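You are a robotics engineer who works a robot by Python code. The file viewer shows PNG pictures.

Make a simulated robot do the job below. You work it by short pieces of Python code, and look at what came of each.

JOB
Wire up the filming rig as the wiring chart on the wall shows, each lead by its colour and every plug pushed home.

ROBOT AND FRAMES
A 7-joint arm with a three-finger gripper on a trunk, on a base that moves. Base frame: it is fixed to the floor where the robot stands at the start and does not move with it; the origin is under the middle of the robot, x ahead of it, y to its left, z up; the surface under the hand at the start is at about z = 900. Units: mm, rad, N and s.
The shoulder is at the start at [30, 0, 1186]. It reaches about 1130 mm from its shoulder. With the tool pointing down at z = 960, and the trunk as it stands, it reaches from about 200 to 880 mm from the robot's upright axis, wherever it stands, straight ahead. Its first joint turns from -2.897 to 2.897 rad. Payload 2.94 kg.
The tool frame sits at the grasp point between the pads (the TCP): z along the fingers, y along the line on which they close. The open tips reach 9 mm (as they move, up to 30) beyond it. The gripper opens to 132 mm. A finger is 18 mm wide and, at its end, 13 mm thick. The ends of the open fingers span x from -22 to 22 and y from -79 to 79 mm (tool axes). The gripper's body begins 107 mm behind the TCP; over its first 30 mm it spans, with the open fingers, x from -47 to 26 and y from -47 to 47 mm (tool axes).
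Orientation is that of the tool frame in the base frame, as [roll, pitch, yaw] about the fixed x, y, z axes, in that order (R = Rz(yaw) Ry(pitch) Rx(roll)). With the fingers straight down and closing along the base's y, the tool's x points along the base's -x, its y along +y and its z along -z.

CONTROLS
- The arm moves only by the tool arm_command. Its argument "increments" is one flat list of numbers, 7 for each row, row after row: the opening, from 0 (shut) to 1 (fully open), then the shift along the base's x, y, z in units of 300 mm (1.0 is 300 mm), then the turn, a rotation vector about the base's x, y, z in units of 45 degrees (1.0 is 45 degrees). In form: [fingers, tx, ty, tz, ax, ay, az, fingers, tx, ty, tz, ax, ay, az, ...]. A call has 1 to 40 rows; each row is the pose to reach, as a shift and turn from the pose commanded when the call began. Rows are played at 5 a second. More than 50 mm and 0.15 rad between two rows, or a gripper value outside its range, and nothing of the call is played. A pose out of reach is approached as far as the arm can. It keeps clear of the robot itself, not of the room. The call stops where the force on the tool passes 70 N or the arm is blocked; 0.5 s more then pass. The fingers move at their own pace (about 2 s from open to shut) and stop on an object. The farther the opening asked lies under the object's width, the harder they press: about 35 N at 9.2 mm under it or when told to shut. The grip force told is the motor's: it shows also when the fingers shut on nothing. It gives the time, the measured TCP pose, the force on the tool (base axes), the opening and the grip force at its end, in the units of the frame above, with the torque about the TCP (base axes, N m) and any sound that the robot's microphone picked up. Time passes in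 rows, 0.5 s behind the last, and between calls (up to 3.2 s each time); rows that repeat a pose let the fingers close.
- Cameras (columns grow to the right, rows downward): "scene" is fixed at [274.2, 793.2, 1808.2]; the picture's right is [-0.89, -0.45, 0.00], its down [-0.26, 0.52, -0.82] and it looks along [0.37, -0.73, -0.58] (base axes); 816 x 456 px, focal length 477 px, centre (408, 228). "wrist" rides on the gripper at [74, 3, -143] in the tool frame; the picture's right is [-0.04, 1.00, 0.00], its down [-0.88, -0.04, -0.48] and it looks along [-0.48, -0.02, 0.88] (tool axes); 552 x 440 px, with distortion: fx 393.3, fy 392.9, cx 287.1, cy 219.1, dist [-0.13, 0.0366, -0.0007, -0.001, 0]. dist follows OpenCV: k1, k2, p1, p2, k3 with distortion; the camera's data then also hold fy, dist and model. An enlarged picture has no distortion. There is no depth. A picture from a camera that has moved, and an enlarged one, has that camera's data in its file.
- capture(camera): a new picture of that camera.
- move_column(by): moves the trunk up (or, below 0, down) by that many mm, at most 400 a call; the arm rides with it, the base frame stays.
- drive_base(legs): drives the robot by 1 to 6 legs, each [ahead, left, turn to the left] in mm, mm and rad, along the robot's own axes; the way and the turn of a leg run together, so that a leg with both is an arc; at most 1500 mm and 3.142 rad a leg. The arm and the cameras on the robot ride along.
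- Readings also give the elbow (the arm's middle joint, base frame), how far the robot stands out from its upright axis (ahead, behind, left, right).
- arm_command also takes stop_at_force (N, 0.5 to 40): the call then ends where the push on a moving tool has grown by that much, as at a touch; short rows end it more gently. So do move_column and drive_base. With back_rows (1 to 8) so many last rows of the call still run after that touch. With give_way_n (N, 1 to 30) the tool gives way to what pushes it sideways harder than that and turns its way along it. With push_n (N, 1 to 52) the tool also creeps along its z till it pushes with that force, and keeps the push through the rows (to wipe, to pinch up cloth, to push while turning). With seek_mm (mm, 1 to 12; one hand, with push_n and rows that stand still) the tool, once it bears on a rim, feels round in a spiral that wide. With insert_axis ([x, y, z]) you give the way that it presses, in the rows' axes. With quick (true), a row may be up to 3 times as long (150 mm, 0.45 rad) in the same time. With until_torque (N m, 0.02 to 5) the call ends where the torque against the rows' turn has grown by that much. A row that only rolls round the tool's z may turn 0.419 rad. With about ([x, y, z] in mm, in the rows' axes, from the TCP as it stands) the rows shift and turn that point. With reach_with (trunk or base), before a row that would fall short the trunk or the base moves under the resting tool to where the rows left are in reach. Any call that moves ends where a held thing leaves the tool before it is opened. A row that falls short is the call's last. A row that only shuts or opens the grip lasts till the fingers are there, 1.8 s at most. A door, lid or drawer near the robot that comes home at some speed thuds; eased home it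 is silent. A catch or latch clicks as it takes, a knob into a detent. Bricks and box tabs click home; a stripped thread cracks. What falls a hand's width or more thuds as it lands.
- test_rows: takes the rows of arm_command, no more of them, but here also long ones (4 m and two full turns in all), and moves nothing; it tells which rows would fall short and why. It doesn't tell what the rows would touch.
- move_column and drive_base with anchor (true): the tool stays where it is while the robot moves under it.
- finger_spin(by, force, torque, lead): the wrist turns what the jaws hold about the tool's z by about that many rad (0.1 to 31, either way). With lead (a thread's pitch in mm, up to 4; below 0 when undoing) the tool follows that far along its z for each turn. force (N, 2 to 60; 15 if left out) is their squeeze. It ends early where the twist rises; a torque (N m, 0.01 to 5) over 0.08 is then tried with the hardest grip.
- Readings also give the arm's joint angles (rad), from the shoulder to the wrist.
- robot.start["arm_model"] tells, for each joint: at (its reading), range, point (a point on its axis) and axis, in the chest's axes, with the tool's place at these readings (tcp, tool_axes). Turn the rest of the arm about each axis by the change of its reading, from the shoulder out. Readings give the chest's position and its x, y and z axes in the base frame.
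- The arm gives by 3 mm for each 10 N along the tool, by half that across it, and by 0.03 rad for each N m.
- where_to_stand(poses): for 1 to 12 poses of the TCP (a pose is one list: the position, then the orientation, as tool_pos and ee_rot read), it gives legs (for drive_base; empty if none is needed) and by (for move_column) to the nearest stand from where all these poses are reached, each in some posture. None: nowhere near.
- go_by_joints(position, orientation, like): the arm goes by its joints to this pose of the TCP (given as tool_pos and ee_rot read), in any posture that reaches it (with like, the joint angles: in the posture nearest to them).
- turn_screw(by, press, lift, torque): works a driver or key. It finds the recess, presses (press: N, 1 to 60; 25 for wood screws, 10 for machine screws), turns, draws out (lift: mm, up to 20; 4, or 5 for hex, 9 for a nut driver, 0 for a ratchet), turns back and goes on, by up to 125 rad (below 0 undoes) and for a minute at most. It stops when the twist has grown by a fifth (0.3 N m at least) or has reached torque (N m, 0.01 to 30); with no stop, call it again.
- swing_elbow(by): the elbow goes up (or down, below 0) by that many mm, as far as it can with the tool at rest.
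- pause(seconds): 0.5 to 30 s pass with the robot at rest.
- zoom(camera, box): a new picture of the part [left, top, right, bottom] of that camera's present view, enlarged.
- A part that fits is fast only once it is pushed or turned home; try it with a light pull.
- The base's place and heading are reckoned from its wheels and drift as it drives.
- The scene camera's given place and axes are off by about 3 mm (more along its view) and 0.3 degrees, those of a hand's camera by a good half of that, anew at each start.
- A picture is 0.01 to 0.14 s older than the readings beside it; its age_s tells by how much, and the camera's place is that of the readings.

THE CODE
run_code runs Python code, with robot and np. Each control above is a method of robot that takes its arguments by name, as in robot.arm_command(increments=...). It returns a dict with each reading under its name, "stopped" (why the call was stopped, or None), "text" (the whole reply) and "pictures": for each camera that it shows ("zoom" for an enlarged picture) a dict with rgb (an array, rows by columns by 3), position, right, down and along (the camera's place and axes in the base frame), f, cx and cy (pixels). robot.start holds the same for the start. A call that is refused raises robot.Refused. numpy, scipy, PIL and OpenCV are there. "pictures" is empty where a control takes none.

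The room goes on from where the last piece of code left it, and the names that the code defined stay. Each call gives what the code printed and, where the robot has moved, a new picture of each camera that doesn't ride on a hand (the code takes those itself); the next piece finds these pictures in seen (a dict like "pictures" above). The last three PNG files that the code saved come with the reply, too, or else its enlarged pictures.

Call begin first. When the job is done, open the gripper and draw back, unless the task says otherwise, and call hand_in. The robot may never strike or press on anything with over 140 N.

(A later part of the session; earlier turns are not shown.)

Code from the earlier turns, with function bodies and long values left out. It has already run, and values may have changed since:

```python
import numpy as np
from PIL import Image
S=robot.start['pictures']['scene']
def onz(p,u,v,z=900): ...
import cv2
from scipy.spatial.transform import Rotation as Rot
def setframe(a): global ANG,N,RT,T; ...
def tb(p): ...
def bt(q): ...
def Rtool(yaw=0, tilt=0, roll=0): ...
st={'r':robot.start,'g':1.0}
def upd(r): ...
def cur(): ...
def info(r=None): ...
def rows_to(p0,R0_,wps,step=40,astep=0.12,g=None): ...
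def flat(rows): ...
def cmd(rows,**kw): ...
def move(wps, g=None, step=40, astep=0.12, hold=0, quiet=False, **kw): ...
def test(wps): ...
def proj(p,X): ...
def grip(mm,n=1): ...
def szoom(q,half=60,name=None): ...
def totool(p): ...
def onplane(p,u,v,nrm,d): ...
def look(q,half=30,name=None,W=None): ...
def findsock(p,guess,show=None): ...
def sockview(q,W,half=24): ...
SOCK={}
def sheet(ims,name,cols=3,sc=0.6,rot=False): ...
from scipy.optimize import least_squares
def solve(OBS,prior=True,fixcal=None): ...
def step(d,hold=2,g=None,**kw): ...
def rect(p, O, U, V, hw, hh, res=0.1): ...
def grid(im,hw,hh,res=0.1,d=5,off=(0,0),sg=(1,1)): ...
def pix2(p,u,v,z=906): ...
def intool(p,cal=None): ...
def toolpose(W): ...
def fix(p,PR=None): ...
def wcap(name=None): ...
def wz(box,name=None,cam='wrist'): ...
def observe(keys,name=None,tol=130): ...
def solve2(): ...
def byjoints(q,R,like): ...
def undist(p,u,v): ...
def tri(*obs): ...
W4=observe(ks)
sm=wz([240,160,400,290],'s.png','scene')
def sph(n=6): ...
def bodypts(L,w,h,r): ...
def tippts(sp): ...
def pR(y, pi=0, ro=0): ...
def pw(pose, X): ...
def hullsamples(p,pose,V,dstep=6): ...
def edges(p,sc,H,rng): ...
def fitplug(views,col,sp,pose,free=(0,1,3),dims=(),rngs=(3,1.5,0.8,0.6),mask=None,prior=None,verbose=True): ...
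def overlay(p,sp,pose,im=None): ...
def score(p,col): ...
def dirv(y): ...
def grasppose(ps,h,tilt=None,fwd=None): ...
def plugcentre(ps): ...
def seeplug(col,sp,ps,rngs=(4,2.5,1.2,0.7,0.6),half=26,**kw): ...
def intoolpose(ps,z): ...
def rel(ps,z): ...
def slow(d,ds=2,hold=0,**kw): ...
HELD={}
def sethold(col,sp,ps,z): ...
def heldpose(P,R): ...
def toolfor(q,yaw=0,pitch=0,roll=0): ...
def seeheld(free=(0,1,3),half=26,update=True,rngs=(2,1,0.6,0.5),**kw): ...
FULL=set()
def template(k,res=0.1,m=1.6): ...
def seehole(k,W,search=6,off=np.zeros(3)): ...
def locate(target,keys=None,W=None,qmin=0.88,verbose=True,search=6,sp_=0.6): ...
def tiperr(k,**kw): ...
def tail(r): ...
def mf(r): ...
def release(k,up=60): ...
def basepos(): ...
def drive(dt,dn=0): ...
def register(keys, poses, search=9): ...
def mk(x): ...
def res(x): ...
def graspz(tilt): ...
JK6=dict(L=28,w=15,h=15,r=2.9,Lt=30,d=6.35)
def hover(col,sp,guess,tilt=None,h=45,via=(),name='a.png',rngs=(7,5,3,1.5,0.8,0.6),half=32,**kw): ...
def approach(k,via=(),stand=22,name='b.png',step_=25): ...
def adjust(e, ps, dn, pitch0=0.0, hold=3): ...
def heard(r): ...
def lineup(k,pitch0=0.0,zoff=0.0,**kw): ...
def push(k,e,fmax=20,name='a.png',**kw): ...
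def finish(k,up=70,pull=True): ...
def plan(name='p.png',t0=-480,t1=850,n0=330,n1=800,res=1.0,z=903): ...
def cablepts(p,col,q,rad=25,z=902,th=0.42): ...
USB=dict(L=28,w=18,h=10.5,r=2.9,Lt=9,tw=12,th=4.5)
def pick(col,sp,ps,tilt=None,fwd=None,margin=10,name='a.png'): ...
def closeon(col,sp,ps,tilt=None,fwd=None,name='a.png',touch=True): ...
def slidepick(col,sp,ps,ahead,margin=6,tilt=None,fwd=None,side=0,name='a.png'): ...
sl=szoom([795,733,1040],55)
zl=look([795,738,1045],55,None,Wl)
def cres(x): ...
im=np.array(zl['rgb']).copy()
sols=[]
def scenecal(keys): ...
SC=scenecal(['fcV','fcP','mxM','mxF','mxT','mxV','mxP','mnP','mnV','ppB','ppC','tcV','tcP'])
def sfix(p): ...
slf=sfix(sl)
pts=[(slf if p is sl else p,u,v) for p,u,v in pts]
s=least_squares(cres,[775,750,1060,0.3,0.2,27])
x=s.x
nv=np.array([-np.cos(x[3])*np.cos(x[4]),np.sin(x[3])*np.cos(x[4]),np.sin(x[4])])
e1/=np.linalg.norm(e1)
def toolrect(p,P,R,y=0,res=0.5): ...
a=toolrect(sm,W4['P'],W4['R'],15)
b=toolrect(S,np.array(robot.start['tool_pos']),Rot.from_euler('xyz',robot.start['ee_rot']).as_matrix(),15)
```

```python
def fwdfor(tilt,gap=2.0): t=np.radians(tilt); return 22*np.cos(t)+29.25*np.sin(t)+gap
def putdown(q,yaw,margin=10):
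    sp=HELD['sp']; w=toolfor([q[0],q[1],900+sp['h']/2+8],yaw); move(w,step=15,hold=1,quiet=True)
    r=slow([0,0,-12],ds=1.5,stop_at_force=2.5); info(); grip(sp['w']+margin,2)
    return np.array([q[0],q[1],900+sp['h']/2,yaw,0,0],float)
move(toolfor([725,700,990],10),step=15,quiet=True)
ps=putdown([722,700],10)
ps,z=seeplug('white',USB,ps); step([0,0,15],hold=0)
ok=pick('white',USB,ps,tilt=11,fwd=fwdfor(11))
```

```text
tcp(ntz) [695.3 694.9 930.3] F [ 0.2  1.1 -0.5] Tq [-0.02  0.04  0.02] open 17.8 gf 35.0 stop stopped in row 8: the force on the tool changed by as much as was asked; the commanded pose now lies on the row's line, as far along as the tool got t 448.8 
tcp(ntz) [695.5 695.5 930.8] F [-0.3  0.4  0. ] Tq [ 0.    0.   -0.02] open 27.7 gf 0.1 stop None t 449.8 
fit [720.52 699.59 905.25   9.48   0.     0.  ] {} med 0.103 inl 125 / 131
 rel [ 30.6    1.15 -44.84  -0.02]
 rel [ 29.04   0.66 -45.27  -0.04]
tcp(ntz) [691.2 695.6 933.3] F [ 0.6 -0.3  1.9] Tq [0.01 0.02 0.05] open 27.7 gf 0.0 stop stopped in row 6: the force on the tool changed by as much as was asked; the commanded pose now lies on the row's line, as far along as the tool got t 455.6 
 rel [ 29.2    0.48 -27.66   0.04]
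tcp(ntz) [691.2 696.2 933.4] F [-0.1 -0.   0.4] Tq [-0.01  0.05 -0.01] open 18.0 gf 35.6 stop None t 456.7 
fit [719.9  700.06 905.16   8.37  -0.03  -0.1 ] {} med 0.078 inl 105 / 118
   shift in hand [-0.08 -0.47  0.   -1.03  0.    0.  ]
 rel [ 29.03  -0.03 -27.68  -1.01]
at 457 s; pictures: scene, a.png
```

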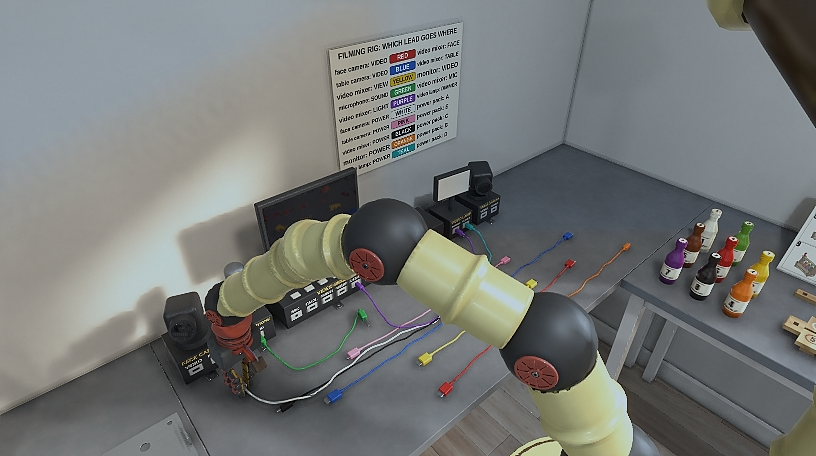

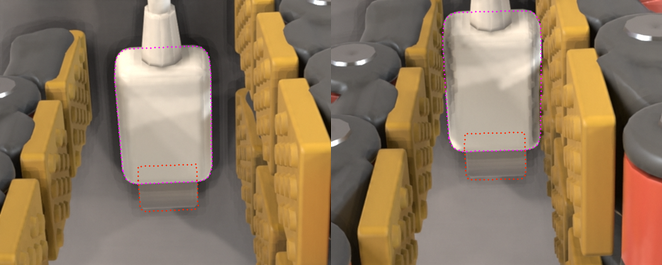

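```python
def approach(k,via=(),stand=22,name='b.png',step_=25,pitch=0):
    sp=HELD['sp']; w=list(via)+[toolfor(SOCK[k]+[-sp['Lt']-stand,0,-sp['Lt']*np.radians(pitch)],0,pitch)]; t_=test(w)
    if 'every row' not in t_: print(t_); return None
    r=move(w,step=step_,astep=0.1,hold=3)
    ps,z=seeheld(); e,ps2,obs=tiperr(k)
    if name: sheet([wcap(),overlay(z,sp,ps)],name,2,0.7)
    return e
step([0,0,25],hold=0)
approach('fcP',stand=18,step_=10,pitch=2.5)
e=lineup('fcP',pitch0=2.5); info()
szoom([775,735,1040],60,'s.png');
```

```text
tcp(ntz) [726.3 709.5 960. ] F [-0.  -0.2  0.4] Tq [-0.01  0.01 -0.02] open 18.0 gf 34.8 stop None t 459.2 
   err [ 1.3 -1.1 -2.3] [0.28 0.15 0.02]
fit [756.16 709.43 932.67  -0.09   2.65  -0.26] {} med 0.087 inl 110 / 128
   shift in hand [-0.01 -0.05  0.   -0.08  0.    0.  ]
   holes [('fcV', 0.32), ('fcP', 0.99)]
   corr [-0.4  -0.49 -0.42] [-0.01  0.02 -0.02] chi 1.7
tip-socket [-20.06  -0.09   0.96] yaw,pitch,roll [-0.1   2.63 -0.27] seen
tip-socket [-20.06  -0.09   0.96] yaw,pitch,roll [-0.1   2.63 -0.27] seen
tip-socket [-9.02  0.23 -0.18] yaw,pitch,roll [-0.05  2.64 -0.33] seen
tip-socket [-4.68 -0.42  0.71] yaw,pitch,roll [-0.05  2.7  -0.24] seen
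tip-socket [-3.57  0.12 -0.02] yaw,pitch,roll [-0.1   2.67 -0.29] seen
tcp(ntz) [741.2 709.1 956.9] F [-0.1 -0.   0.4] Tq [ 0.03 -0.02  0.01] open 18.0 gf 34.9 stop None t 462.3
at 462 s; pictures: scene, b.png, s.png
```

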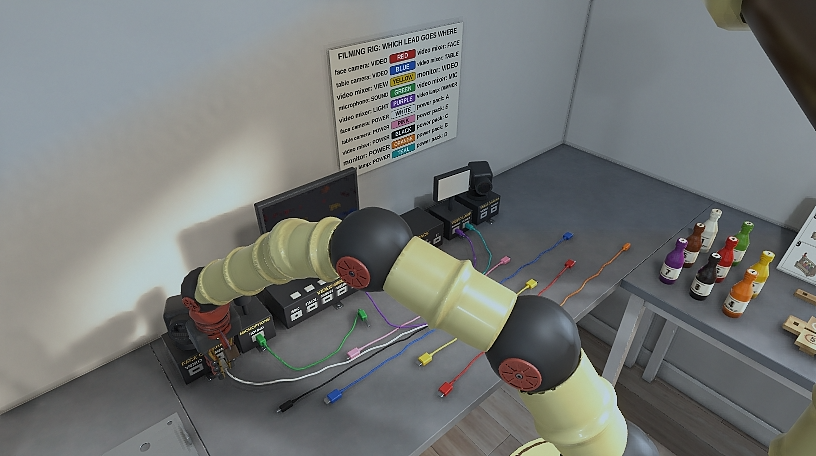

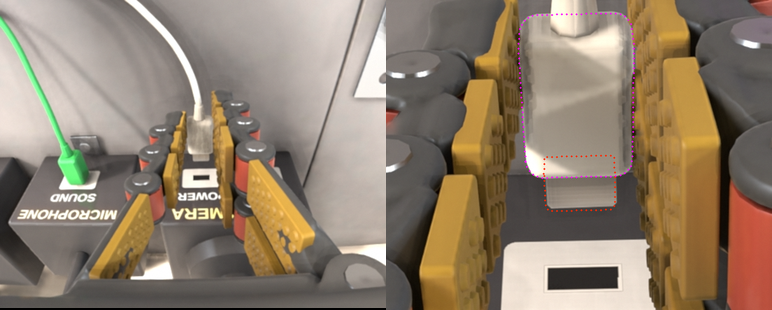

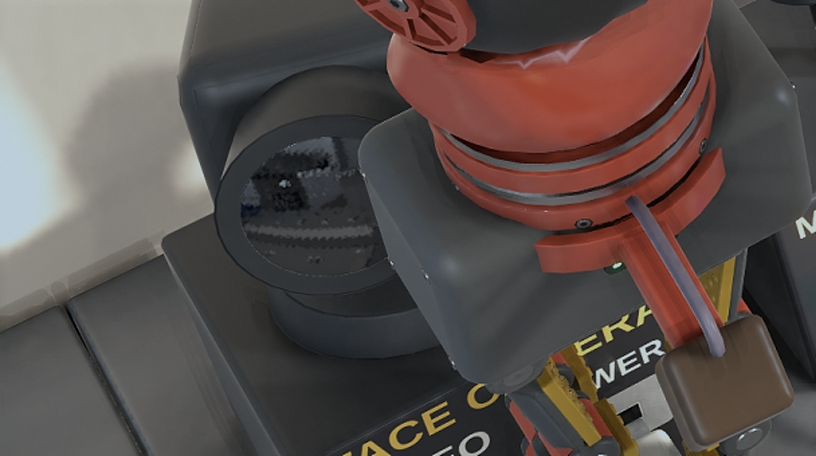

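```python
def push(k,e,fmax=20,name='a.png',**kw):
    Lt=HELD['sp']['Lt']; snap=False
    r=slow([-e[0]+min(Lt,6),0,0],ds=1,stop_at_force=6,hold=1); print(' in:',tb(r['wrist_force']).round(1),tb(r['ft_torque']).round(2),bool(r['stopped']),heard(r)); snap|=bool(heard(r))
    e,ps,_=tiperr(k,verbose=False,**kw)
    if e[0]<2.2 or tb(r['ft_torque'])[1]<-0.15:
        ps,z=seeheld(update=False); Image.fromarray(overlay(z,HELD['sp'],ps)).save(name); print('NOT ENTERED'); return False
    for i in range(4):
        r=slow([Lt-e[0]+3.0,0,0],ds=1 if Lt-e[0]>12 else 0.7,stop_at_force=fmax,hold=3); F=mf(r); print(' push:',F.round(1),tb(r['ft_torque']).round(2),bool(r['stopped']),heard(r)); snap|=bool(heard(r))
        e,ps,_=tiperr(k,verbose=False,**kw)
        if (snap and e[0]>Lt-1.0 and F[0]<-5) or r['stopped'] or F[0]<-fmax or tb(r['ft_torque'])[1]<-0.15: break
    ps,z=seeheld(update=False); sheet([overlay(z,HELD['sp'],ps)],name,1,0.6)
    print('snap',snap); return snap
ok=push('fcP',e)
```

```text
in: [-2.4 -1.7  1.6] [-0.03 -0.02 -0.04] True []
tip-socket [3.02 0.13 0.52] yaw,pitch,roll [-0.15  2.69 -0.45] TARGET NOT SEEN
 push: [-9.6 -1.8  4.3] [-0.04  0.1  -0.02] False ['heard: snap']
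tip-socket [8.54 0.82 0.45] yaw,pitch,roll [-0.06  2.29 -0.4 ] TARGET NOT SEEN
fit [784.33 709.76 931.77  -0.3    2.29  -0.4 ] {} med 0.106 inl 105 / 117
   shift in hand [-0.02 -0.07  0.   -0.24  0.    0.  ]
snap True
at 468 s; pictures: scene, a.png
```

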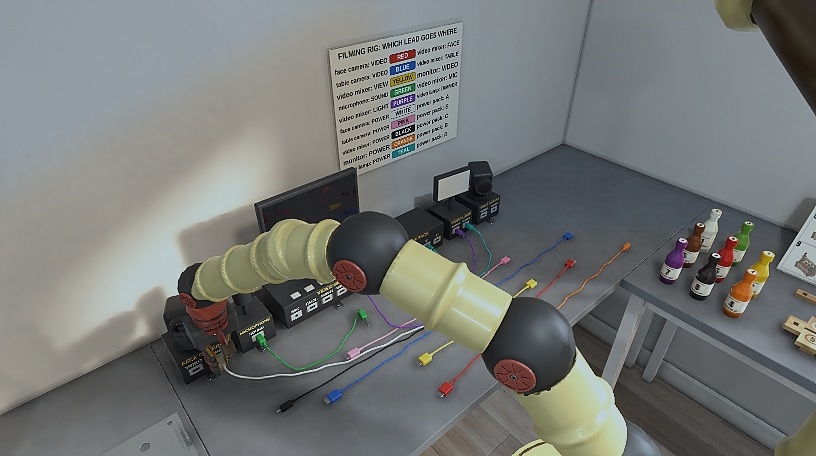

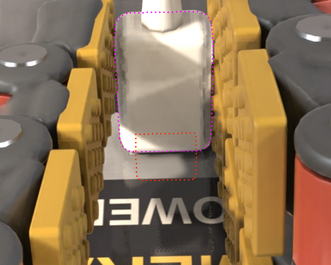

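```python
def finish(k,up=70,pull=True):
    r=upd(robot.pause(seconds=0.5)); F=mf(r)
    if F[0]>-9: r=slow([(F[0]+13)/3,0,0],ds=1,hold=3); F=mf(r); print(' seat',F.round(1),tb(r['ft_torque']).round(2),heard(r))
    e0,_,_=tiperr(k,verbose=False)
    if pull:
        r=slow([F[0]/3-1.5,0,0],ds=1.5,hold=3); F=mf(r); print(' pull',F.round(1),heard(r))
        if F[0]<2.5: r=slow([(F[0]-4)/3,0,0],ds=1.5,hold=3); F=mf(r); print(' pull',F.round(1),heard(r))
        e,_,_=tiperr(k,verbose=False)
        if e[0]<e0[0]-1.5 or F[0]<1.5: print('CAME LOOSE?'); return False
    slow([F[0]/3,0,0],ds=1.5,hold=1)
    r=cmd([[(HELD['sp']['w']+10)/132,0,0,0,0,0,0]]*2)
    a=-tb(cur()[1][:,2]); a=a/a[2]
    r=step(a*8+[-4,0,0],hold=0,stop_at_force=6); 
    if r['stopped']: info(); return False
    r=step(a*up+[-10,0,0],hold=0); FULL.add(k); info(); return True
finish('fcP')
move([([640,600,1060],Rtool(0,4)),([650,400,1060],Rtool(0,0))],g=1,hold=3,quiet=True); W=wcap('w.png')
move([([560,640,1150],Rtool(0,0))],hold=1,quiet=True); plan()
```

```text
seat [-9.7 -1.7  3.8] [-0.06  0.06 -0.07] []
tip-socket [8.97 0.8  0.44] yaw,pitch,roll [-0.07  2.29 -0.4 ] TARGET NOT SEEN
 pull [ 2.  -2.  -0.3] []
 pull [ 5.3 -2.2 -1.2] []
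tip-socket [9.8  0.24 0.37] yaw,pitch,roll [-0.2   2.85 -0.29] TARGET NOT SEEN
tcp(ntz) [ 721.6  709.1 1036.6] F [-0.4  0.   0.7] Tq [ 0.01 -0.01 -0.02] open 27.4 gf 0.1 stop None t 476.0
at 482 s; pictures: scene, w.png, p.png
```

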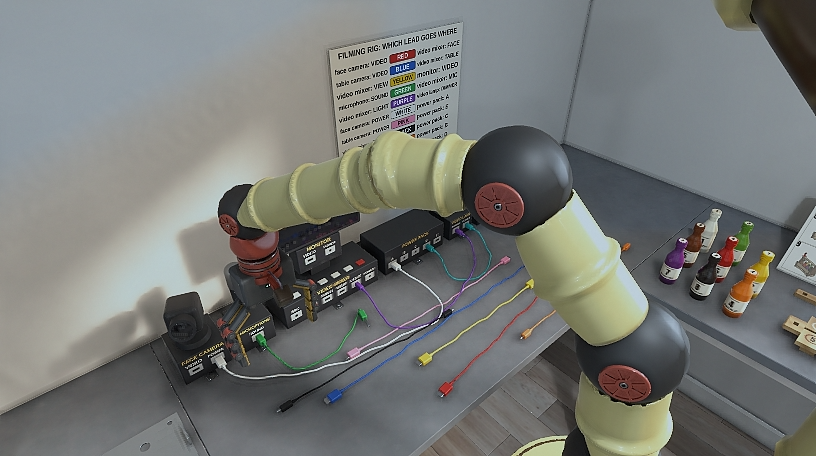

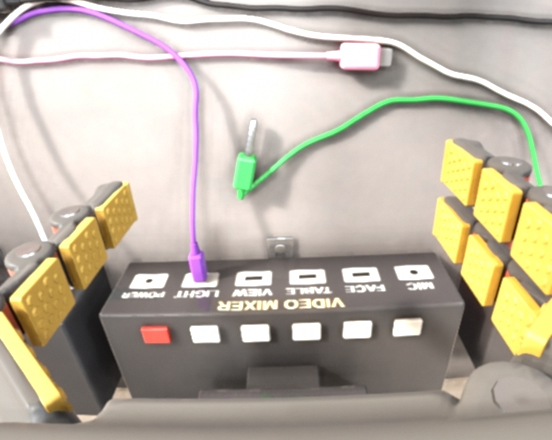

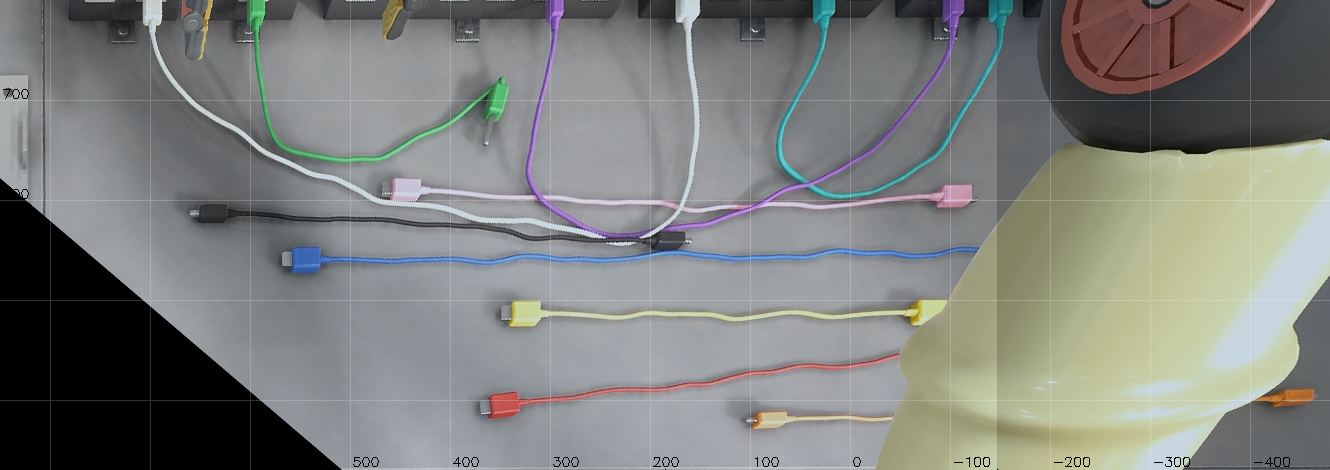

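```python
X=pix2(W,246,154,912); print(X)
pg=np.array([X[0],X[1],907.5,171,0,0])
move([([670,400,1040],Rtool(-9,0)),([690,364,978],Rtool(-9,0))],g=50/132,hold=3,quiet=True)
pg,z=seeplug('green',JK6,pg,rngs=(7,5,3,1.5,.8,.6),half=42)
sheet([wcap(),overlay(z,JK6,pg)],'a.png',2,0.9)
```

```text
[680.37226769 367.85404955 912.        ]
fit [682.37 368.14 907.5  165.83   0.     0.  ] {} med 0.083 inl 104 / 111
at 486 s; pictures: scene, a.png
```

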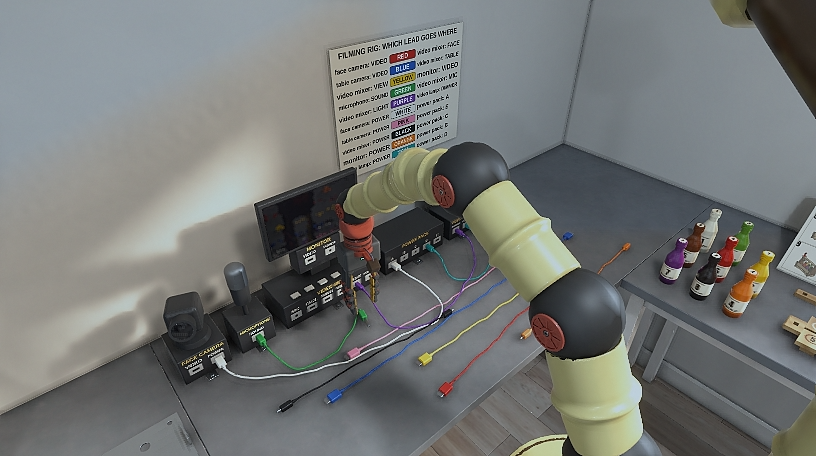

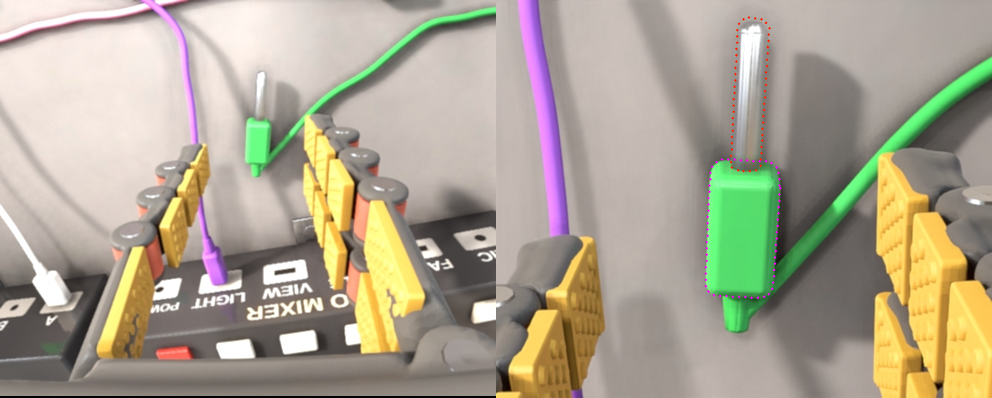

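```python
q=pg[:3]+23.5*dirv(pg[3]); yaw=pg[3]-180
move(([q[0],q[1],952],Rtool(yaw,0)),g=17/132,hold=4,quiet=True)
pg,z=seeplug('green',JK6,pg,rngs=(2,1,.6),half=36); rr=rel(pg,z); print(rr.round(2))
step((rr[0]-23.5)*dirv(yaw)+rr[1]*dirv(yaw+90)+[0,0,-16],hold=1); slow([0,0,-10],ds=1.5,stop_at_force=2.5); info()
grip(0,2); a=wcap()
if 3<st['r']['opening']<8:
    step([0,0,3],hold=0); w=[]
    for hd,pv in [(-170,(708,385)),(-135,(700,415)),(-90,(692,432)),(-65,(690,422)),(-50,(690,412))]:
        c_=np.r_[pv,0]+56*dirv(hd); w.append(([c_[0],c_[1],932.5],Rtool(hd+180,0)))
    print(test(w)); move(w,step=12,astep=0.1,stop_at_force=5)
    b=szoom([690,420,910],80); sheet([a,b],'a.png',2,0.8)
```

```text
fit [683.12 367.86 907.5  165.75   0.     0.  ] {} med 0.14 inl 104 / 116
[  24.34   -0.24  -46.08 -179.86]
tcp(ntz) [659.6 372.6 929.6] F [-0.2 -0.6 -0.1] Tq [ 0.01  0.   -0.01] open 16.7 gf 0.0 stop stopped in row 7: the force on the tool changed by as much as was asked; the commanded pose now lies on the row's line, as far along as the tool got t 490.1 
tcp(ntz) [659.3 372.5 929.7] F [ 0.5  0.2 -1.3] Tq [ 0.01 -0.05  0.01] open 6.0 gf 33.8 stop None t 491.5 
every row is in reach
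tcp(ntz) [726.4 370.6 932.5] F [ 0.4 -0.6 -0.8] Tq [-0.02  0.   -0.02] open 6.0 gf 33.6 stop None t 498.3 
   err [-0.4 -1.5  0. ] [-0.12  0.32 -0.09]
at 498 s; pictures: scene, a.png
```

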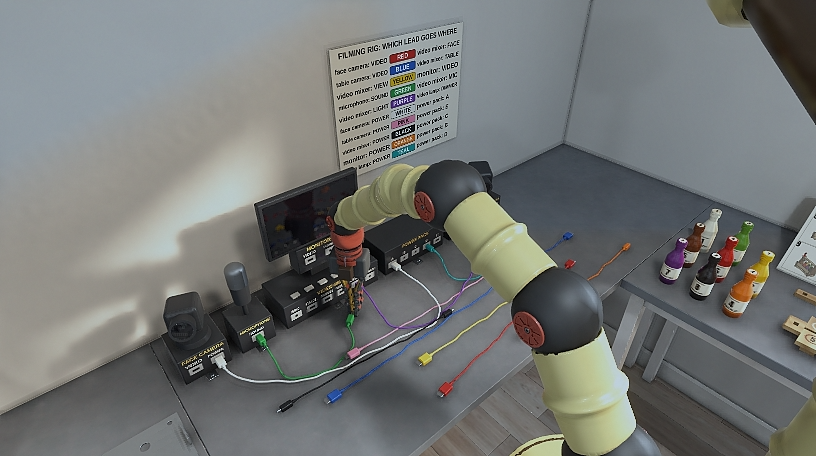

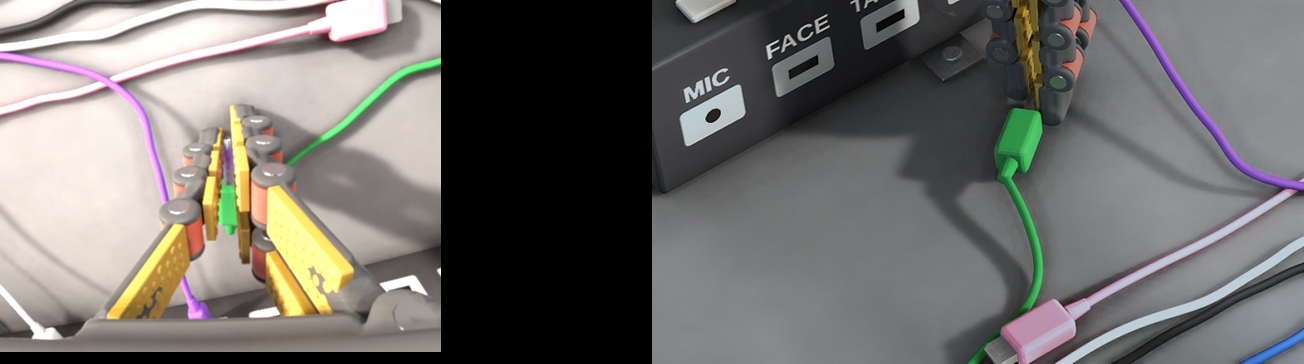

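```python
slow([0,0,-3],ds=1.5); grip(20,2); step([0,0,50],hold=0)
move(([690,400,1000],Rtool(40,2)),quiet=True)
pg=hover('green',JK6,(711,388,-50),half=42)
```

```text
tcp(ntz) [726.6 368.8 929.5] F [ 0.5 -0.3  0. ] Tq [ 0.02 -0.01 -0.01] open 20.1 gf 0.0 stop None t 500.2 
fit [714.76 384.06 907.5  -32.14   0.     0.  ] {} med 0.071 inl 130 / 130
at 509 s; pictures: scene, a.png
```

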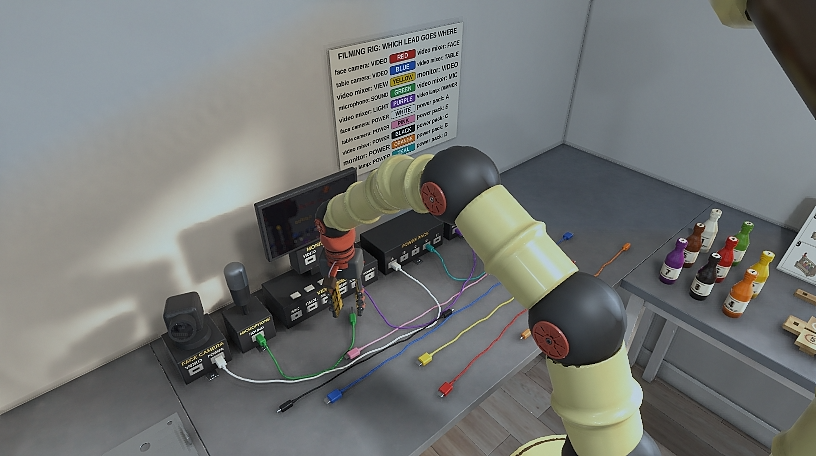

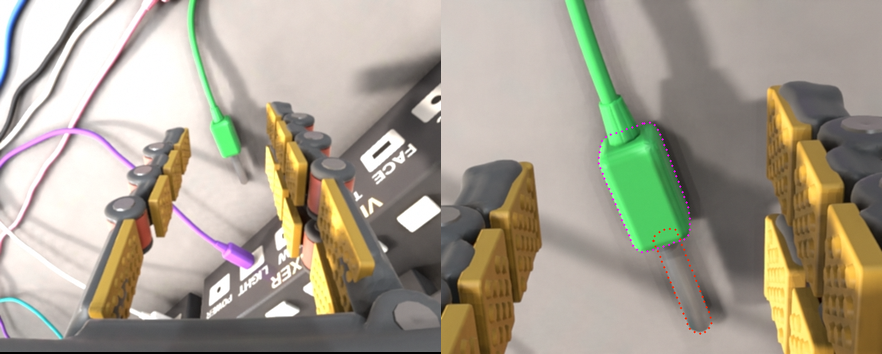

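```python
pg=hover('green',JK6,(pg[0],pg[1],pg[3]),name=None,rngs=(3,1.5,.8,.6))
if pick('green',JK6,pg):
    step([0,0,40],hold=0)
    e=approach('mxM',via=[([705,460,975],Rtool(-10,4))],stand=16,step_=15)
    if e is not None and abs(e[1])<4 and abs(e[2])<4:
        e=lineup('mxM'); ok=push('mxM',e)
        if ok: finish('mxM'); plan(n0=480,t0=-200)
```

```text
fit [714.67 383.75 907.5  -32.47   0.     0.  ] {} med 0.126 inl 131 / 131
 rel [ 25.45  -0.58 -40.52  -0.01]
 rel [ 27.32  -1.01 -23.21  -0.17]
 rel [ 24.97  -0.38 -23.21   0.12]
tcp(ntz) [692.1 397.2 930.6] F [0.3 0.4 0.8] Tq [ 0.   -0.01  0.02] open 24.8 gf 0.0 stop stopped in row 4: the force on the tool changed by as much as was asked; the commanded pose now lies on the row's line, as far along as the tool got t 517.9 
 rel [ 26.26   0.38 -23.21  -0.36]
tcp(ntz) [693.1 398.3 931. ] F [-0.8  0.4  0.4] Tq [-0.04 -0.02  0.  ] open 14.7 gf 34.9 stop None t 519.3 
fit [715.13 384.11 907.46 -32.84  -0.03   0.06] {} med 0.066 inl 98 / 122
   shift in hand [-0.48 -0.35  0.   -0.19  0.    0.  ]
 rel [ 26.03  -0.14 -23.23  -0.55]
tcp(ntz) [714.2 506.  955. ] F [ 0.8 -0.2 -0.2] Tq [0.02 0.02 0.02] open 14.7 gf 34.7 stop None t 523.7 
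   err [-1.4 -2.1  0.2] [-0.19 -0.02  0.12]
fit [740.62 505.74 931.72  -0.34   0.     0.14] {} med 0.126 inl 100 / 125
   shift in hand [-0.06  0.03  0.   -0.16  0.    0.  ]
   holes [('mxV', 0.99), ('mxT', 0.99), ('mxF', 0), ('mxM', 0.98)]
   corr [-0.82 -0.52  0.23] [-0.04  0.   -0.06] chi 3.4
tip-socket [-15.08   1.02  -0.06] yaw,pitch,roll [-0.4   0.    0.09] seen
tip-socket [-15.08   1.02  -0.06] yaw,pitch,roll [-0.4   0.    0.09] seen
tip-socket [-9.37 -0.74  0.33] yaw,pitch,roll [-0.42  0.08  0.07] seen
tip-socket [-3.87  0.13 -0.52] yaw,pitch,roll [-0.41  0.11  0.1 ] seen
 in: [-0.5 -0.5  1.6] [-0.02 -0.05  0.02] False []
tip-socket [ 6.06  0.07 -0.04] yaw,pitch,roll [-0.34  0.15  0.09] TARGET NOT SEEN
 push: [-8.8 -0.   4.3] [ 0.01  0.04 -0.01] False ['heard: snap']
tip-socket [29.83  0.2   0.12] yaw,pitch,roll [-0.3  -0.1   0.03] TARGET NOT SEEN
fit [784.95 504.98 932.16  -0.39  -0.1    0.02] {} med 0.127 inl 98 / 125
   shift in hand [-0.02 -0.03  0.   -0.13  0.    0.  ]
snap True
 seat [-14.   -0.6   4.8] [-0.03  0.1   0.01] []
tip-socket [30.22  0.11 -0.19] yaw,pitch,roll [-0.35 -0.34 -0.04] TARGET NOT SEEN
 pull [-0.3  0.5  0.4] []
 pull [ 3.4  1.2 -1.6] []
tip-socket [30.23 -0.09 -0.34] yaw,pitch,roll [-0.17  0.04  0.15] TARGET NOT SEEN
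tcp(ntz) [ 738.3  504.7 1032.8] F [ 1.  -0.3  0.4] Tq [0.02 0.01 0.  ] open 24.9 gf 0.1 stop None t 542.3
at 542 s; pictures: scene, b.png, a.png, p.png
```

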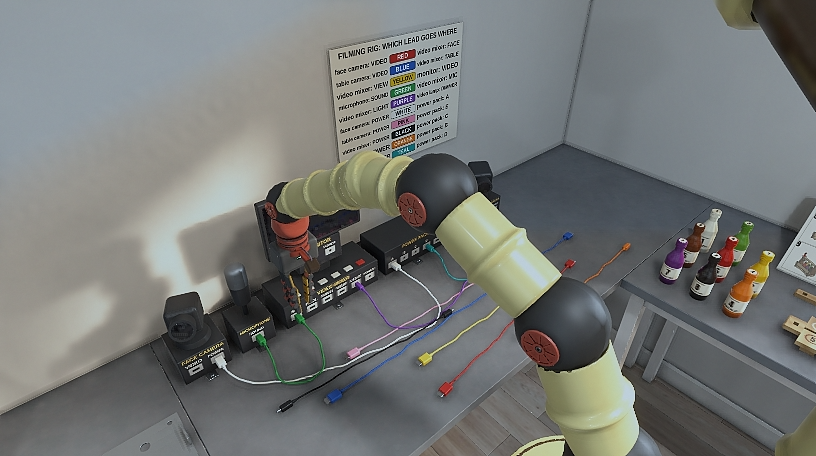

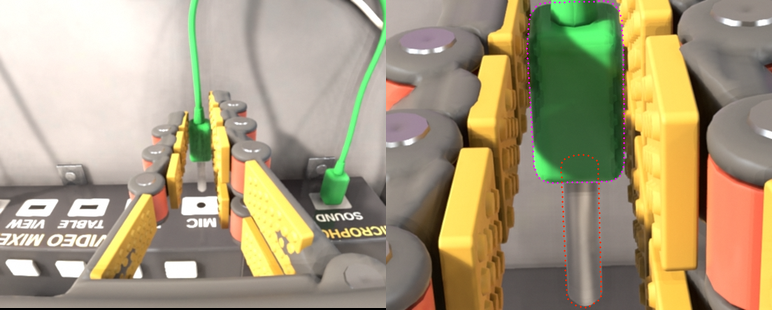

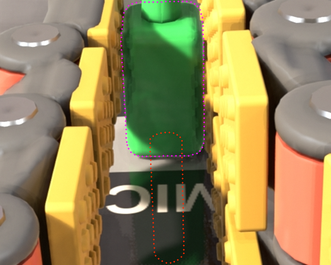

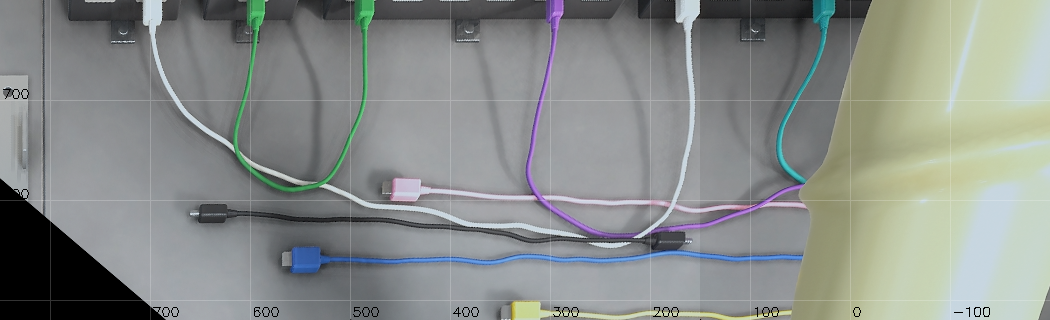

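```python
move(([640,420,1060],Rtool(0,10)),g=1,quiet=True)
drive(-385)
register(list(SOCK),[([690,100,1000],Rtool(0,20)),([700,-30,990],Rtool(30,10)),([690,-220,990],Rtool(0,15)),([690,-180,1000],Rtool(-30,10))],search=14)
move(([680,-215,1090],Rtool(0,22)),hold=3,quiet=True); Wa=wcap(); za=look([790,-205,1035],55,None,Wa)
move(([690,-300,1090],Rtool(40,18)),hold=3,quiet=True); Wb=wcap(); zb=look([790,-205,1035],55,None,Wb)
move(([700,-120,1090],Rtool(-45,18)),hold=3,quiet=True); Wc=wcap(); zc=look([790,-205,1035],55,None,Wc)
sheet([za,zb,zc],'a.png',3,1)
```

```text
tcp(ntz) [ 639.6   27.4 1057.9] F [ 0.7 -1.  -0.5] Tq [0.05 0.   0.03] open 132.0 gf 0.2 stop None t 546.6 
(array([-1.30886717, 12.23833595]), 0.007) []
[('ppE', [-11.0, -0.1]), ('ppC', [-10.6, -0.2]), ('ppB', [-10.2, -0.3])]
[('ppE', [-9.9, -2.7]), ('ppC', [-9.0, -2.9]), ('ppB', [-8.4, -3.1])]
[('tcP', [-10.8, -0.3]), ('tcV', [-10.7, -0.4])]
[('tcP', [-10.9, -1.8]), ('tcV', [-10.7, -1.7])]
rig shift [ -1.17 -10.51  -0.07] yaw 0.1 chi 8.2
face n [783.67 353.91 932.16]
at 562 s; pictures: scene, a.png
```

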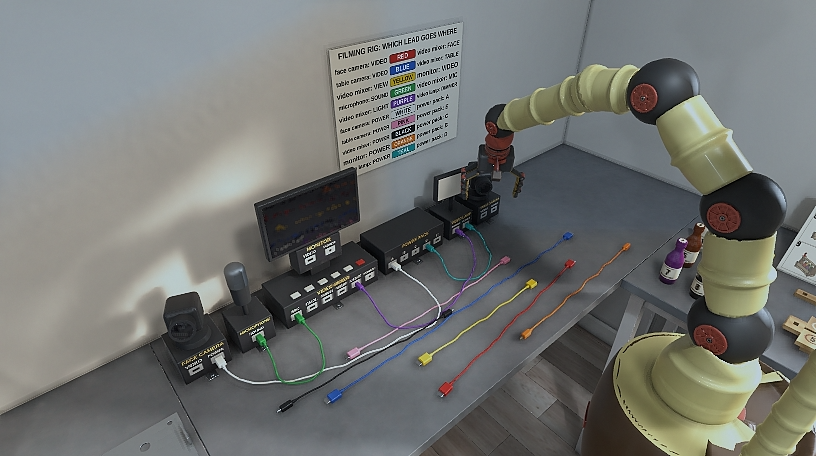

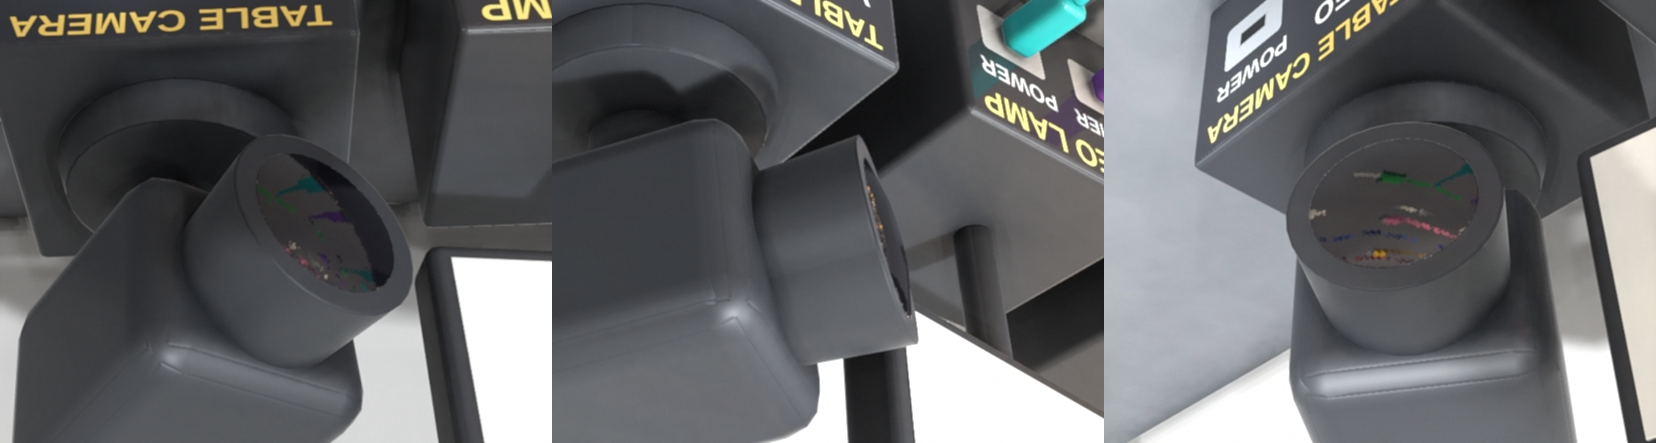

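```python
pts=[(za,u,v) for u,v in [(236,180),(270,135),(330,151),(390,205),(411,268),(375,309),(310,290),(255,232)]]+[(zc,u-1104,v) for u,v in [(1287,222),(1330,153),(1430,123),(1500,165),(1490,232),(1430,280),(1360,292),(1305,270)]]+[(zb,858-552,135),(zb,916-552,343)]
s=least_squares(cres,[785,-195,1040,0.6,-0.1,26]); x=s.x; print(x[:3].round(1),np.degrees(x[3:5]).round(1),x[5].round(1),np.round(s.fun,1))
print('corner',tri((za,160,350),(zb,733-552,308),(zc,1310-1104,385)))
def lenspts(x,hc=None):
    nv=np.array([-np.cos(x[3])*np.cos(x[4]),np.sin(x[3])*np.cos(x[4]),np.sin(x[4])]); e1=np.cross([0,0,1],nv); e1/=np.linalg.norm(e1); e2=np.cross(nv,e1)
    P=[x[:3]-d*nv+r*(e1*np.cos(a)+e2*np.sin(a)) for d in np.arange(0,32,3) for r in ((0,10,20,26) if d==0 else (26,)) for a in np.linspace(0,2*np.pi,40)]
    P+=[x[:3]-d*nv+a*e1+b*e2 for d in (30,35,40,50,60) for a in np.linspace(-35,35,15) for b in np.linspace(-35,35,15)]
    return np.array(P)
BOXES=[((-22,22),(-24,24),(-10,29.3)),((-25,25),(-36,36),(-60,14)),((-22,22),(-48,48),(-107,-50)),((-26,26),(-47,47),(-175,-105)),((-47,-26),(-22,22),(-165,-119)),((-38,38),(-38,38),(-260,-160))]
def clear(P,sock,tilt,gap=1.5):
    t=np.radians(tilt); tcp=sock+[-fwdfor(tilt,gap),0,graspz(min(tilt,11))-905.25]; R=RT.T@Rtool(0,tilt); Q=(P-tcp)@R
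    return min(np.linalg.norm(np.maximum(np.maximum(np.array(b)[:,0]-Q,Q-np.array(b)[:,1]),0),axis=1).min() for b in BOXES)
LT=lenspts(x); LTs=SOCK['tcV'].copy()
LF=lenspts(np.array([772.5,757.6,1066.2,np.radians(14.9),np.radians(11.3),26]))+(SOCK['fcP']-[784.3,709,931.7])*[1,1,0]
for k,P in(('tcP',LT),('tcV',LT),('fcP',LF),('fcV',LF)): print(k,SOCK[k].round(1),[(t,round(float(clear(P,SOCK[k],t)),1)) for t in (4,6,8,10,12,13.5,16,18,20)])
Image.fromarray(np.zeros((8,8,3),np.uint8)).save('a.png')
```

```text
[ 782.  -192.1 1041. ] [34.7 -5.6] 26.6 [ 0.2 -0.2 -0.8 -0.1 -0.8 -0.7 -0.1 -0.2 -0.3 -1.2  0.6  1.1 -0.1 -0.1  0.6  0.8  1.1  0.2]
corner (array([ 791.67078552, -232.95464671, 1070.27781658]), [np.float64(0.62), np.float64(0.39), np.float64(0.38)])
tcP [ 783.8 -257.9  932.1] [(4, 0.0), (6, 0.0), (8, 0.1), (10, 3.5), (12, 6.8), (13.5, 9.2), (16, 13.1), (18, 16.1), (20, 18.6)]
tcV [ 783.8 -207.7  932.1] [(4, 0.0), (6, 0.0), (8, 0.1), (10, 3.1), (12, 5.1), (13.5, 7.2), (16, 10.4), (18, 13.1), (20, 15.8)]
fcP [783.6 697.1 931.6] [(4, 0.0), (6, 0.0), (8, 0.0), (10, 1.4), (12, 5.1), (13.5, 6.9), (16, 8.7), (18, 12.2), (20, 16.5)]
fcV [783.5 747.2 931.5] [(4, 0.0), (6, 0.0), (8, 0.0), (10, 0.0), (12, 0.0), (13.5, 0.6), (16, 5.8), (18, 10.8), (20, 15.6)]
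at 562 s; pictures: a.png
```

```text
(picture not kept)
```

```python
move(([640,-110,1050],Rtool(-70,10)),quiet=True)
pk=hover('pink',USB,(602,-121,-90),tilt=11,name='b.png')
if pick('pink',USB,pk,tilt=11,fwd=fwdfor(11),margin=9):
    step([0,0,18],hold=0)
    r=slow([8,-140,0],ds=5,stop_at_force=3); info()
    plan(t0=-420,t1=560,n0=480)
```

```text
fit [ 602.01 -116.81  905.25  -89.49    0.      0.  ] {} med 0.107 inl 98 / 133
 rel [ 27.19  -0.26 -44.51   0.25]
 rel [ 29.93  -0.01 -45.24   0.31]
tcp(ntz) [604.4 -86.  932.6] F [ 0.1  0.6 -0.5] Tq [0.02 0.01 0.  ] open 27.5 gf 0.1 stop stopped in row 6: the force on the tool changed by as much as was asked; the commanded pose now lies on the row's line, as far along as the tool got t 569.2 
 rel [ 29.16  -0.75 -27.66   0.03]
tcp(ntz) [604.1 -87.9 934.1] F [ 0.7 -0.4 -0.1] Tq [-0.03  0.02 -0.03] open 17.8 gf 35.2 stop None t 570.3 
fit [ 603.93 -117.09  906.27  -90.27    0.01   -0.  ] {} med 0.097 inl 112 / 128
   shift in hand [ 0.5  -0.01  0.   -0.82  0.    0.  ]
 rel [ 29.18  -0.25 -27.66  -0.79]
tcp(ntz) [ 610.8 -228.   950.3] F [-0.5  1.4  1. ] Tq [-0.01 -0.01  0.  ] open 17.8 gf 34.8 stop None t 577.5
at 577 s; pictures: scene, b.png, a.png, p.png
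```

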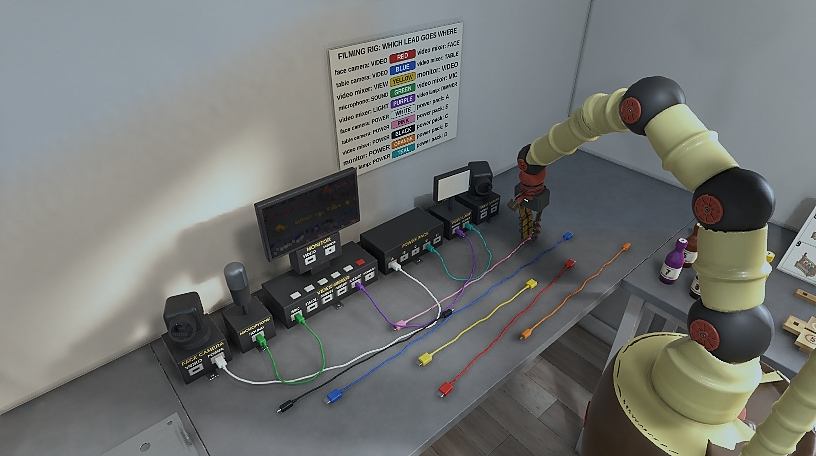

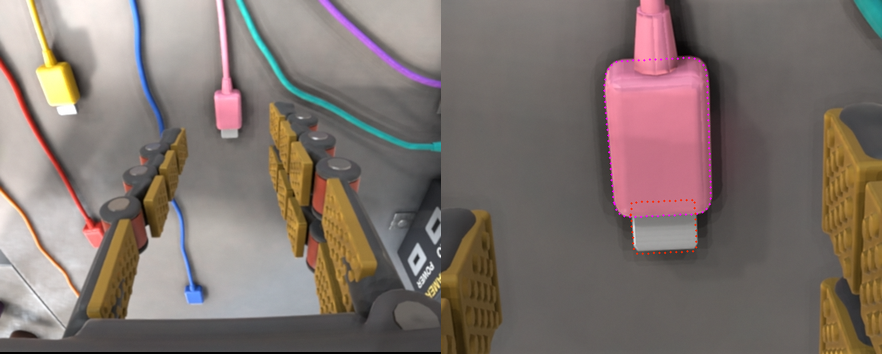

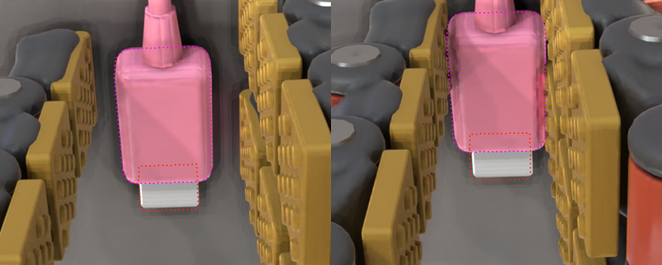

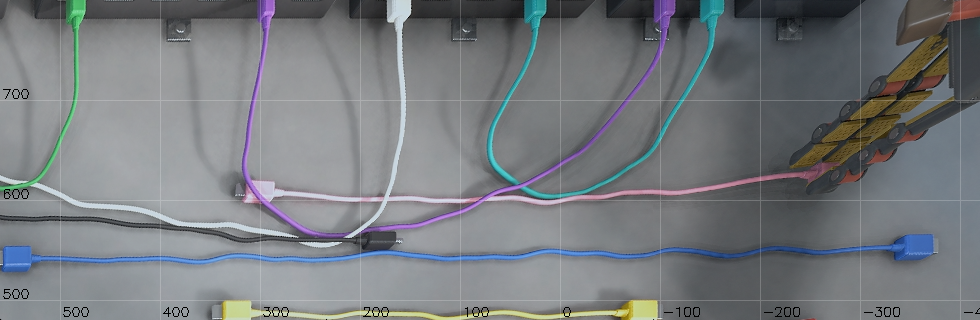

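```python
r=slow([0,-150,0],ds=5,stop_at_force=3); info(); a=szoom([600,130,905],70)
r=slow([0,-100,0],ds=5,stop_at_force=3); info(); b=szoom([600,80,905],70)
sheet([a,b],'a.png',2,0.7)
```

```text
tcp(ntz) [ 612.6 -377.5  950.4] F [ 0.4  0.3 -0.2] Tq [0.01 0.02 0.04] open 17.8 gf 35.0 stop None t 584.0 
tcp(ntz) [ 612.9 -478.7  951. ] F [-0.8  0.5 -0.6] Tq [-0.    0.03  0.01] open 17.8 gf 35.5 stop None t 588.4
at 588 s; pictures: scene, a.png
```

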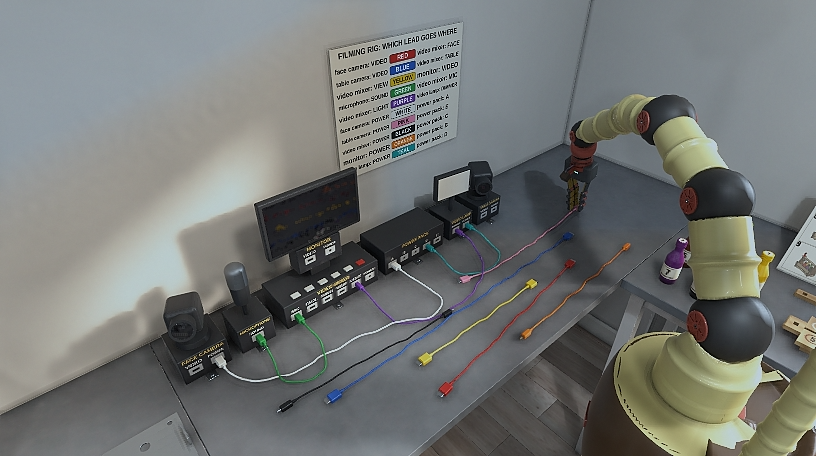

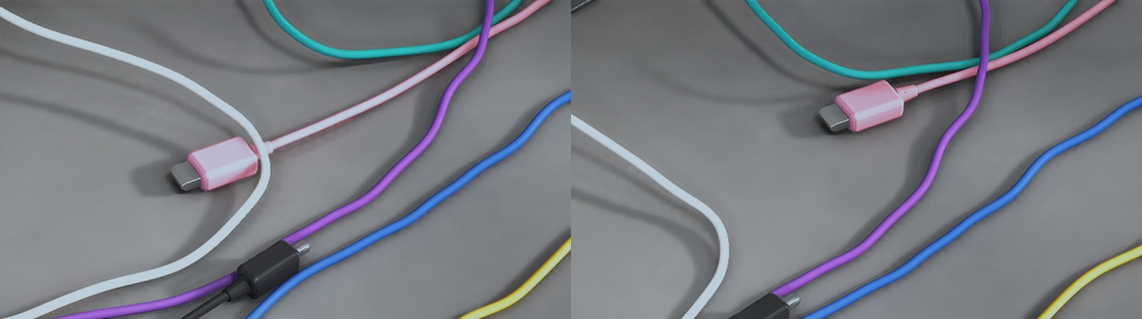

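```python
print(test(([600,-640,951],None)))
r=slow([-8,-125,0],ds=5,stop_at_force=3); info(); plan(t0=-500,t1=500,n0=480)
```

```text
every row is in reach
tcp(ntz) [ 604.6 -602.4  951.4] F [-0.6 -0.2 -1.1] Tq [-0.01 -0.03 -0.01] open 17.8 gf 35.0 stop None t 594.3
at 594 s; pictures: scene, p.png
```

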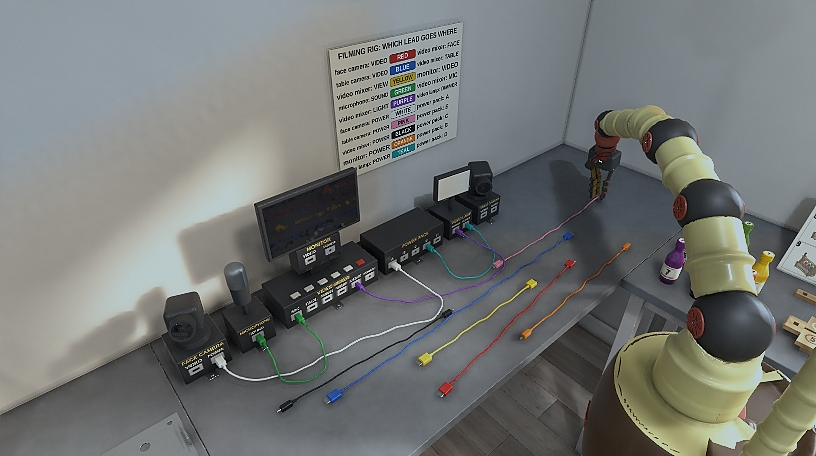

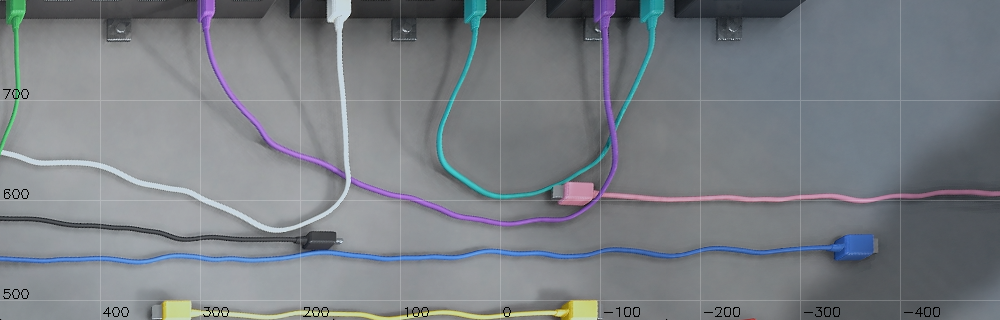

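```python
print(test(([590,-690,951],None)))
r=slow([-4,-40,0],ds=3,stop_at_force=2.5,hold=3); info(); print(mf(r)); a=szoom([605,-110,905],60,'a.png')
```

```text
every row is in reach
tcp(ntz) [ 600.4 -642.7  949.1] F [ 0.3  0.7 -1.3] Tq [-0.    0.01 -0.01] open 17.8 gf 35.4 stop None t 598.4 
[-0.20665067  0.62880482  0.05      ]
at 599 s; pictures: scene, a.png
```

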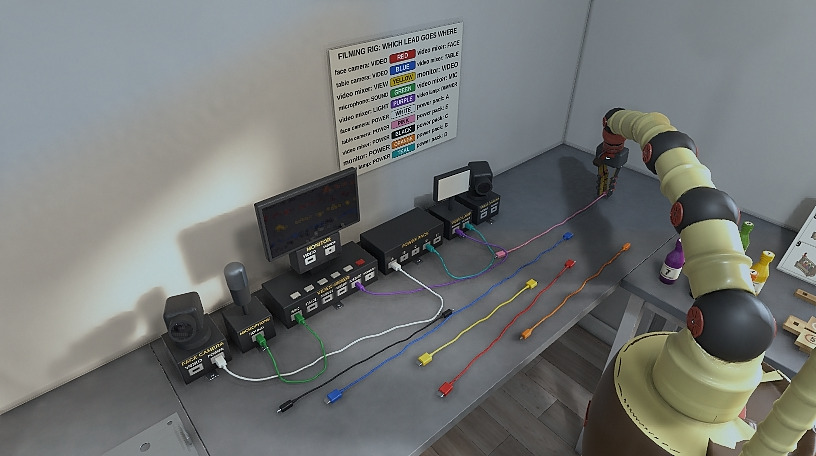

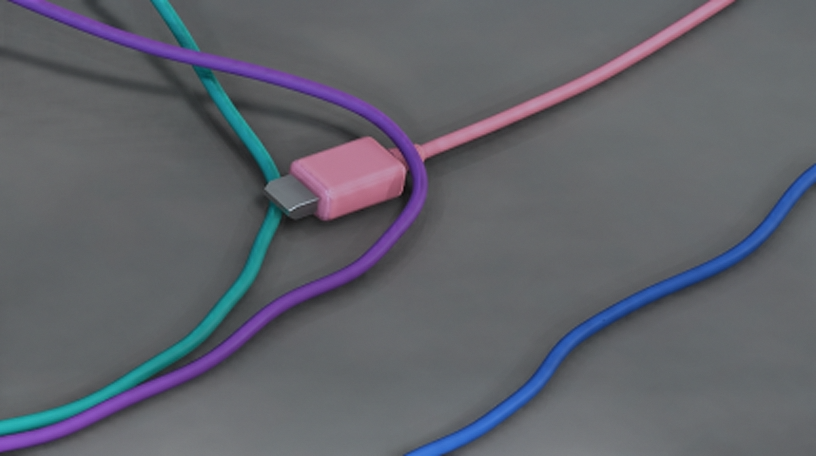

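```python
ims=[]
for i in range(5):
    r=slow([-2,-8,0],ds=2,stop_at_force=2.5,hold=4); F=mf(r); print(F.round(2),r['stopped'],heard(r)); ims.append(szoom([615,-135,905],60))
    if F[1]>1.8 or r['stopped']: break
sheet(ims,'a.png',3,0.5)
```

```text
[ 0.34  0.85 -0.03] None []
[-0.14  0.83  0.24] None []
[-0.24  0.93 -0.16] None []
[ 0.16 -0.01 -0.17] None []
[ 0.05 -0.46  0.03] None []
at 610 s; pictures: scene, a.png
```

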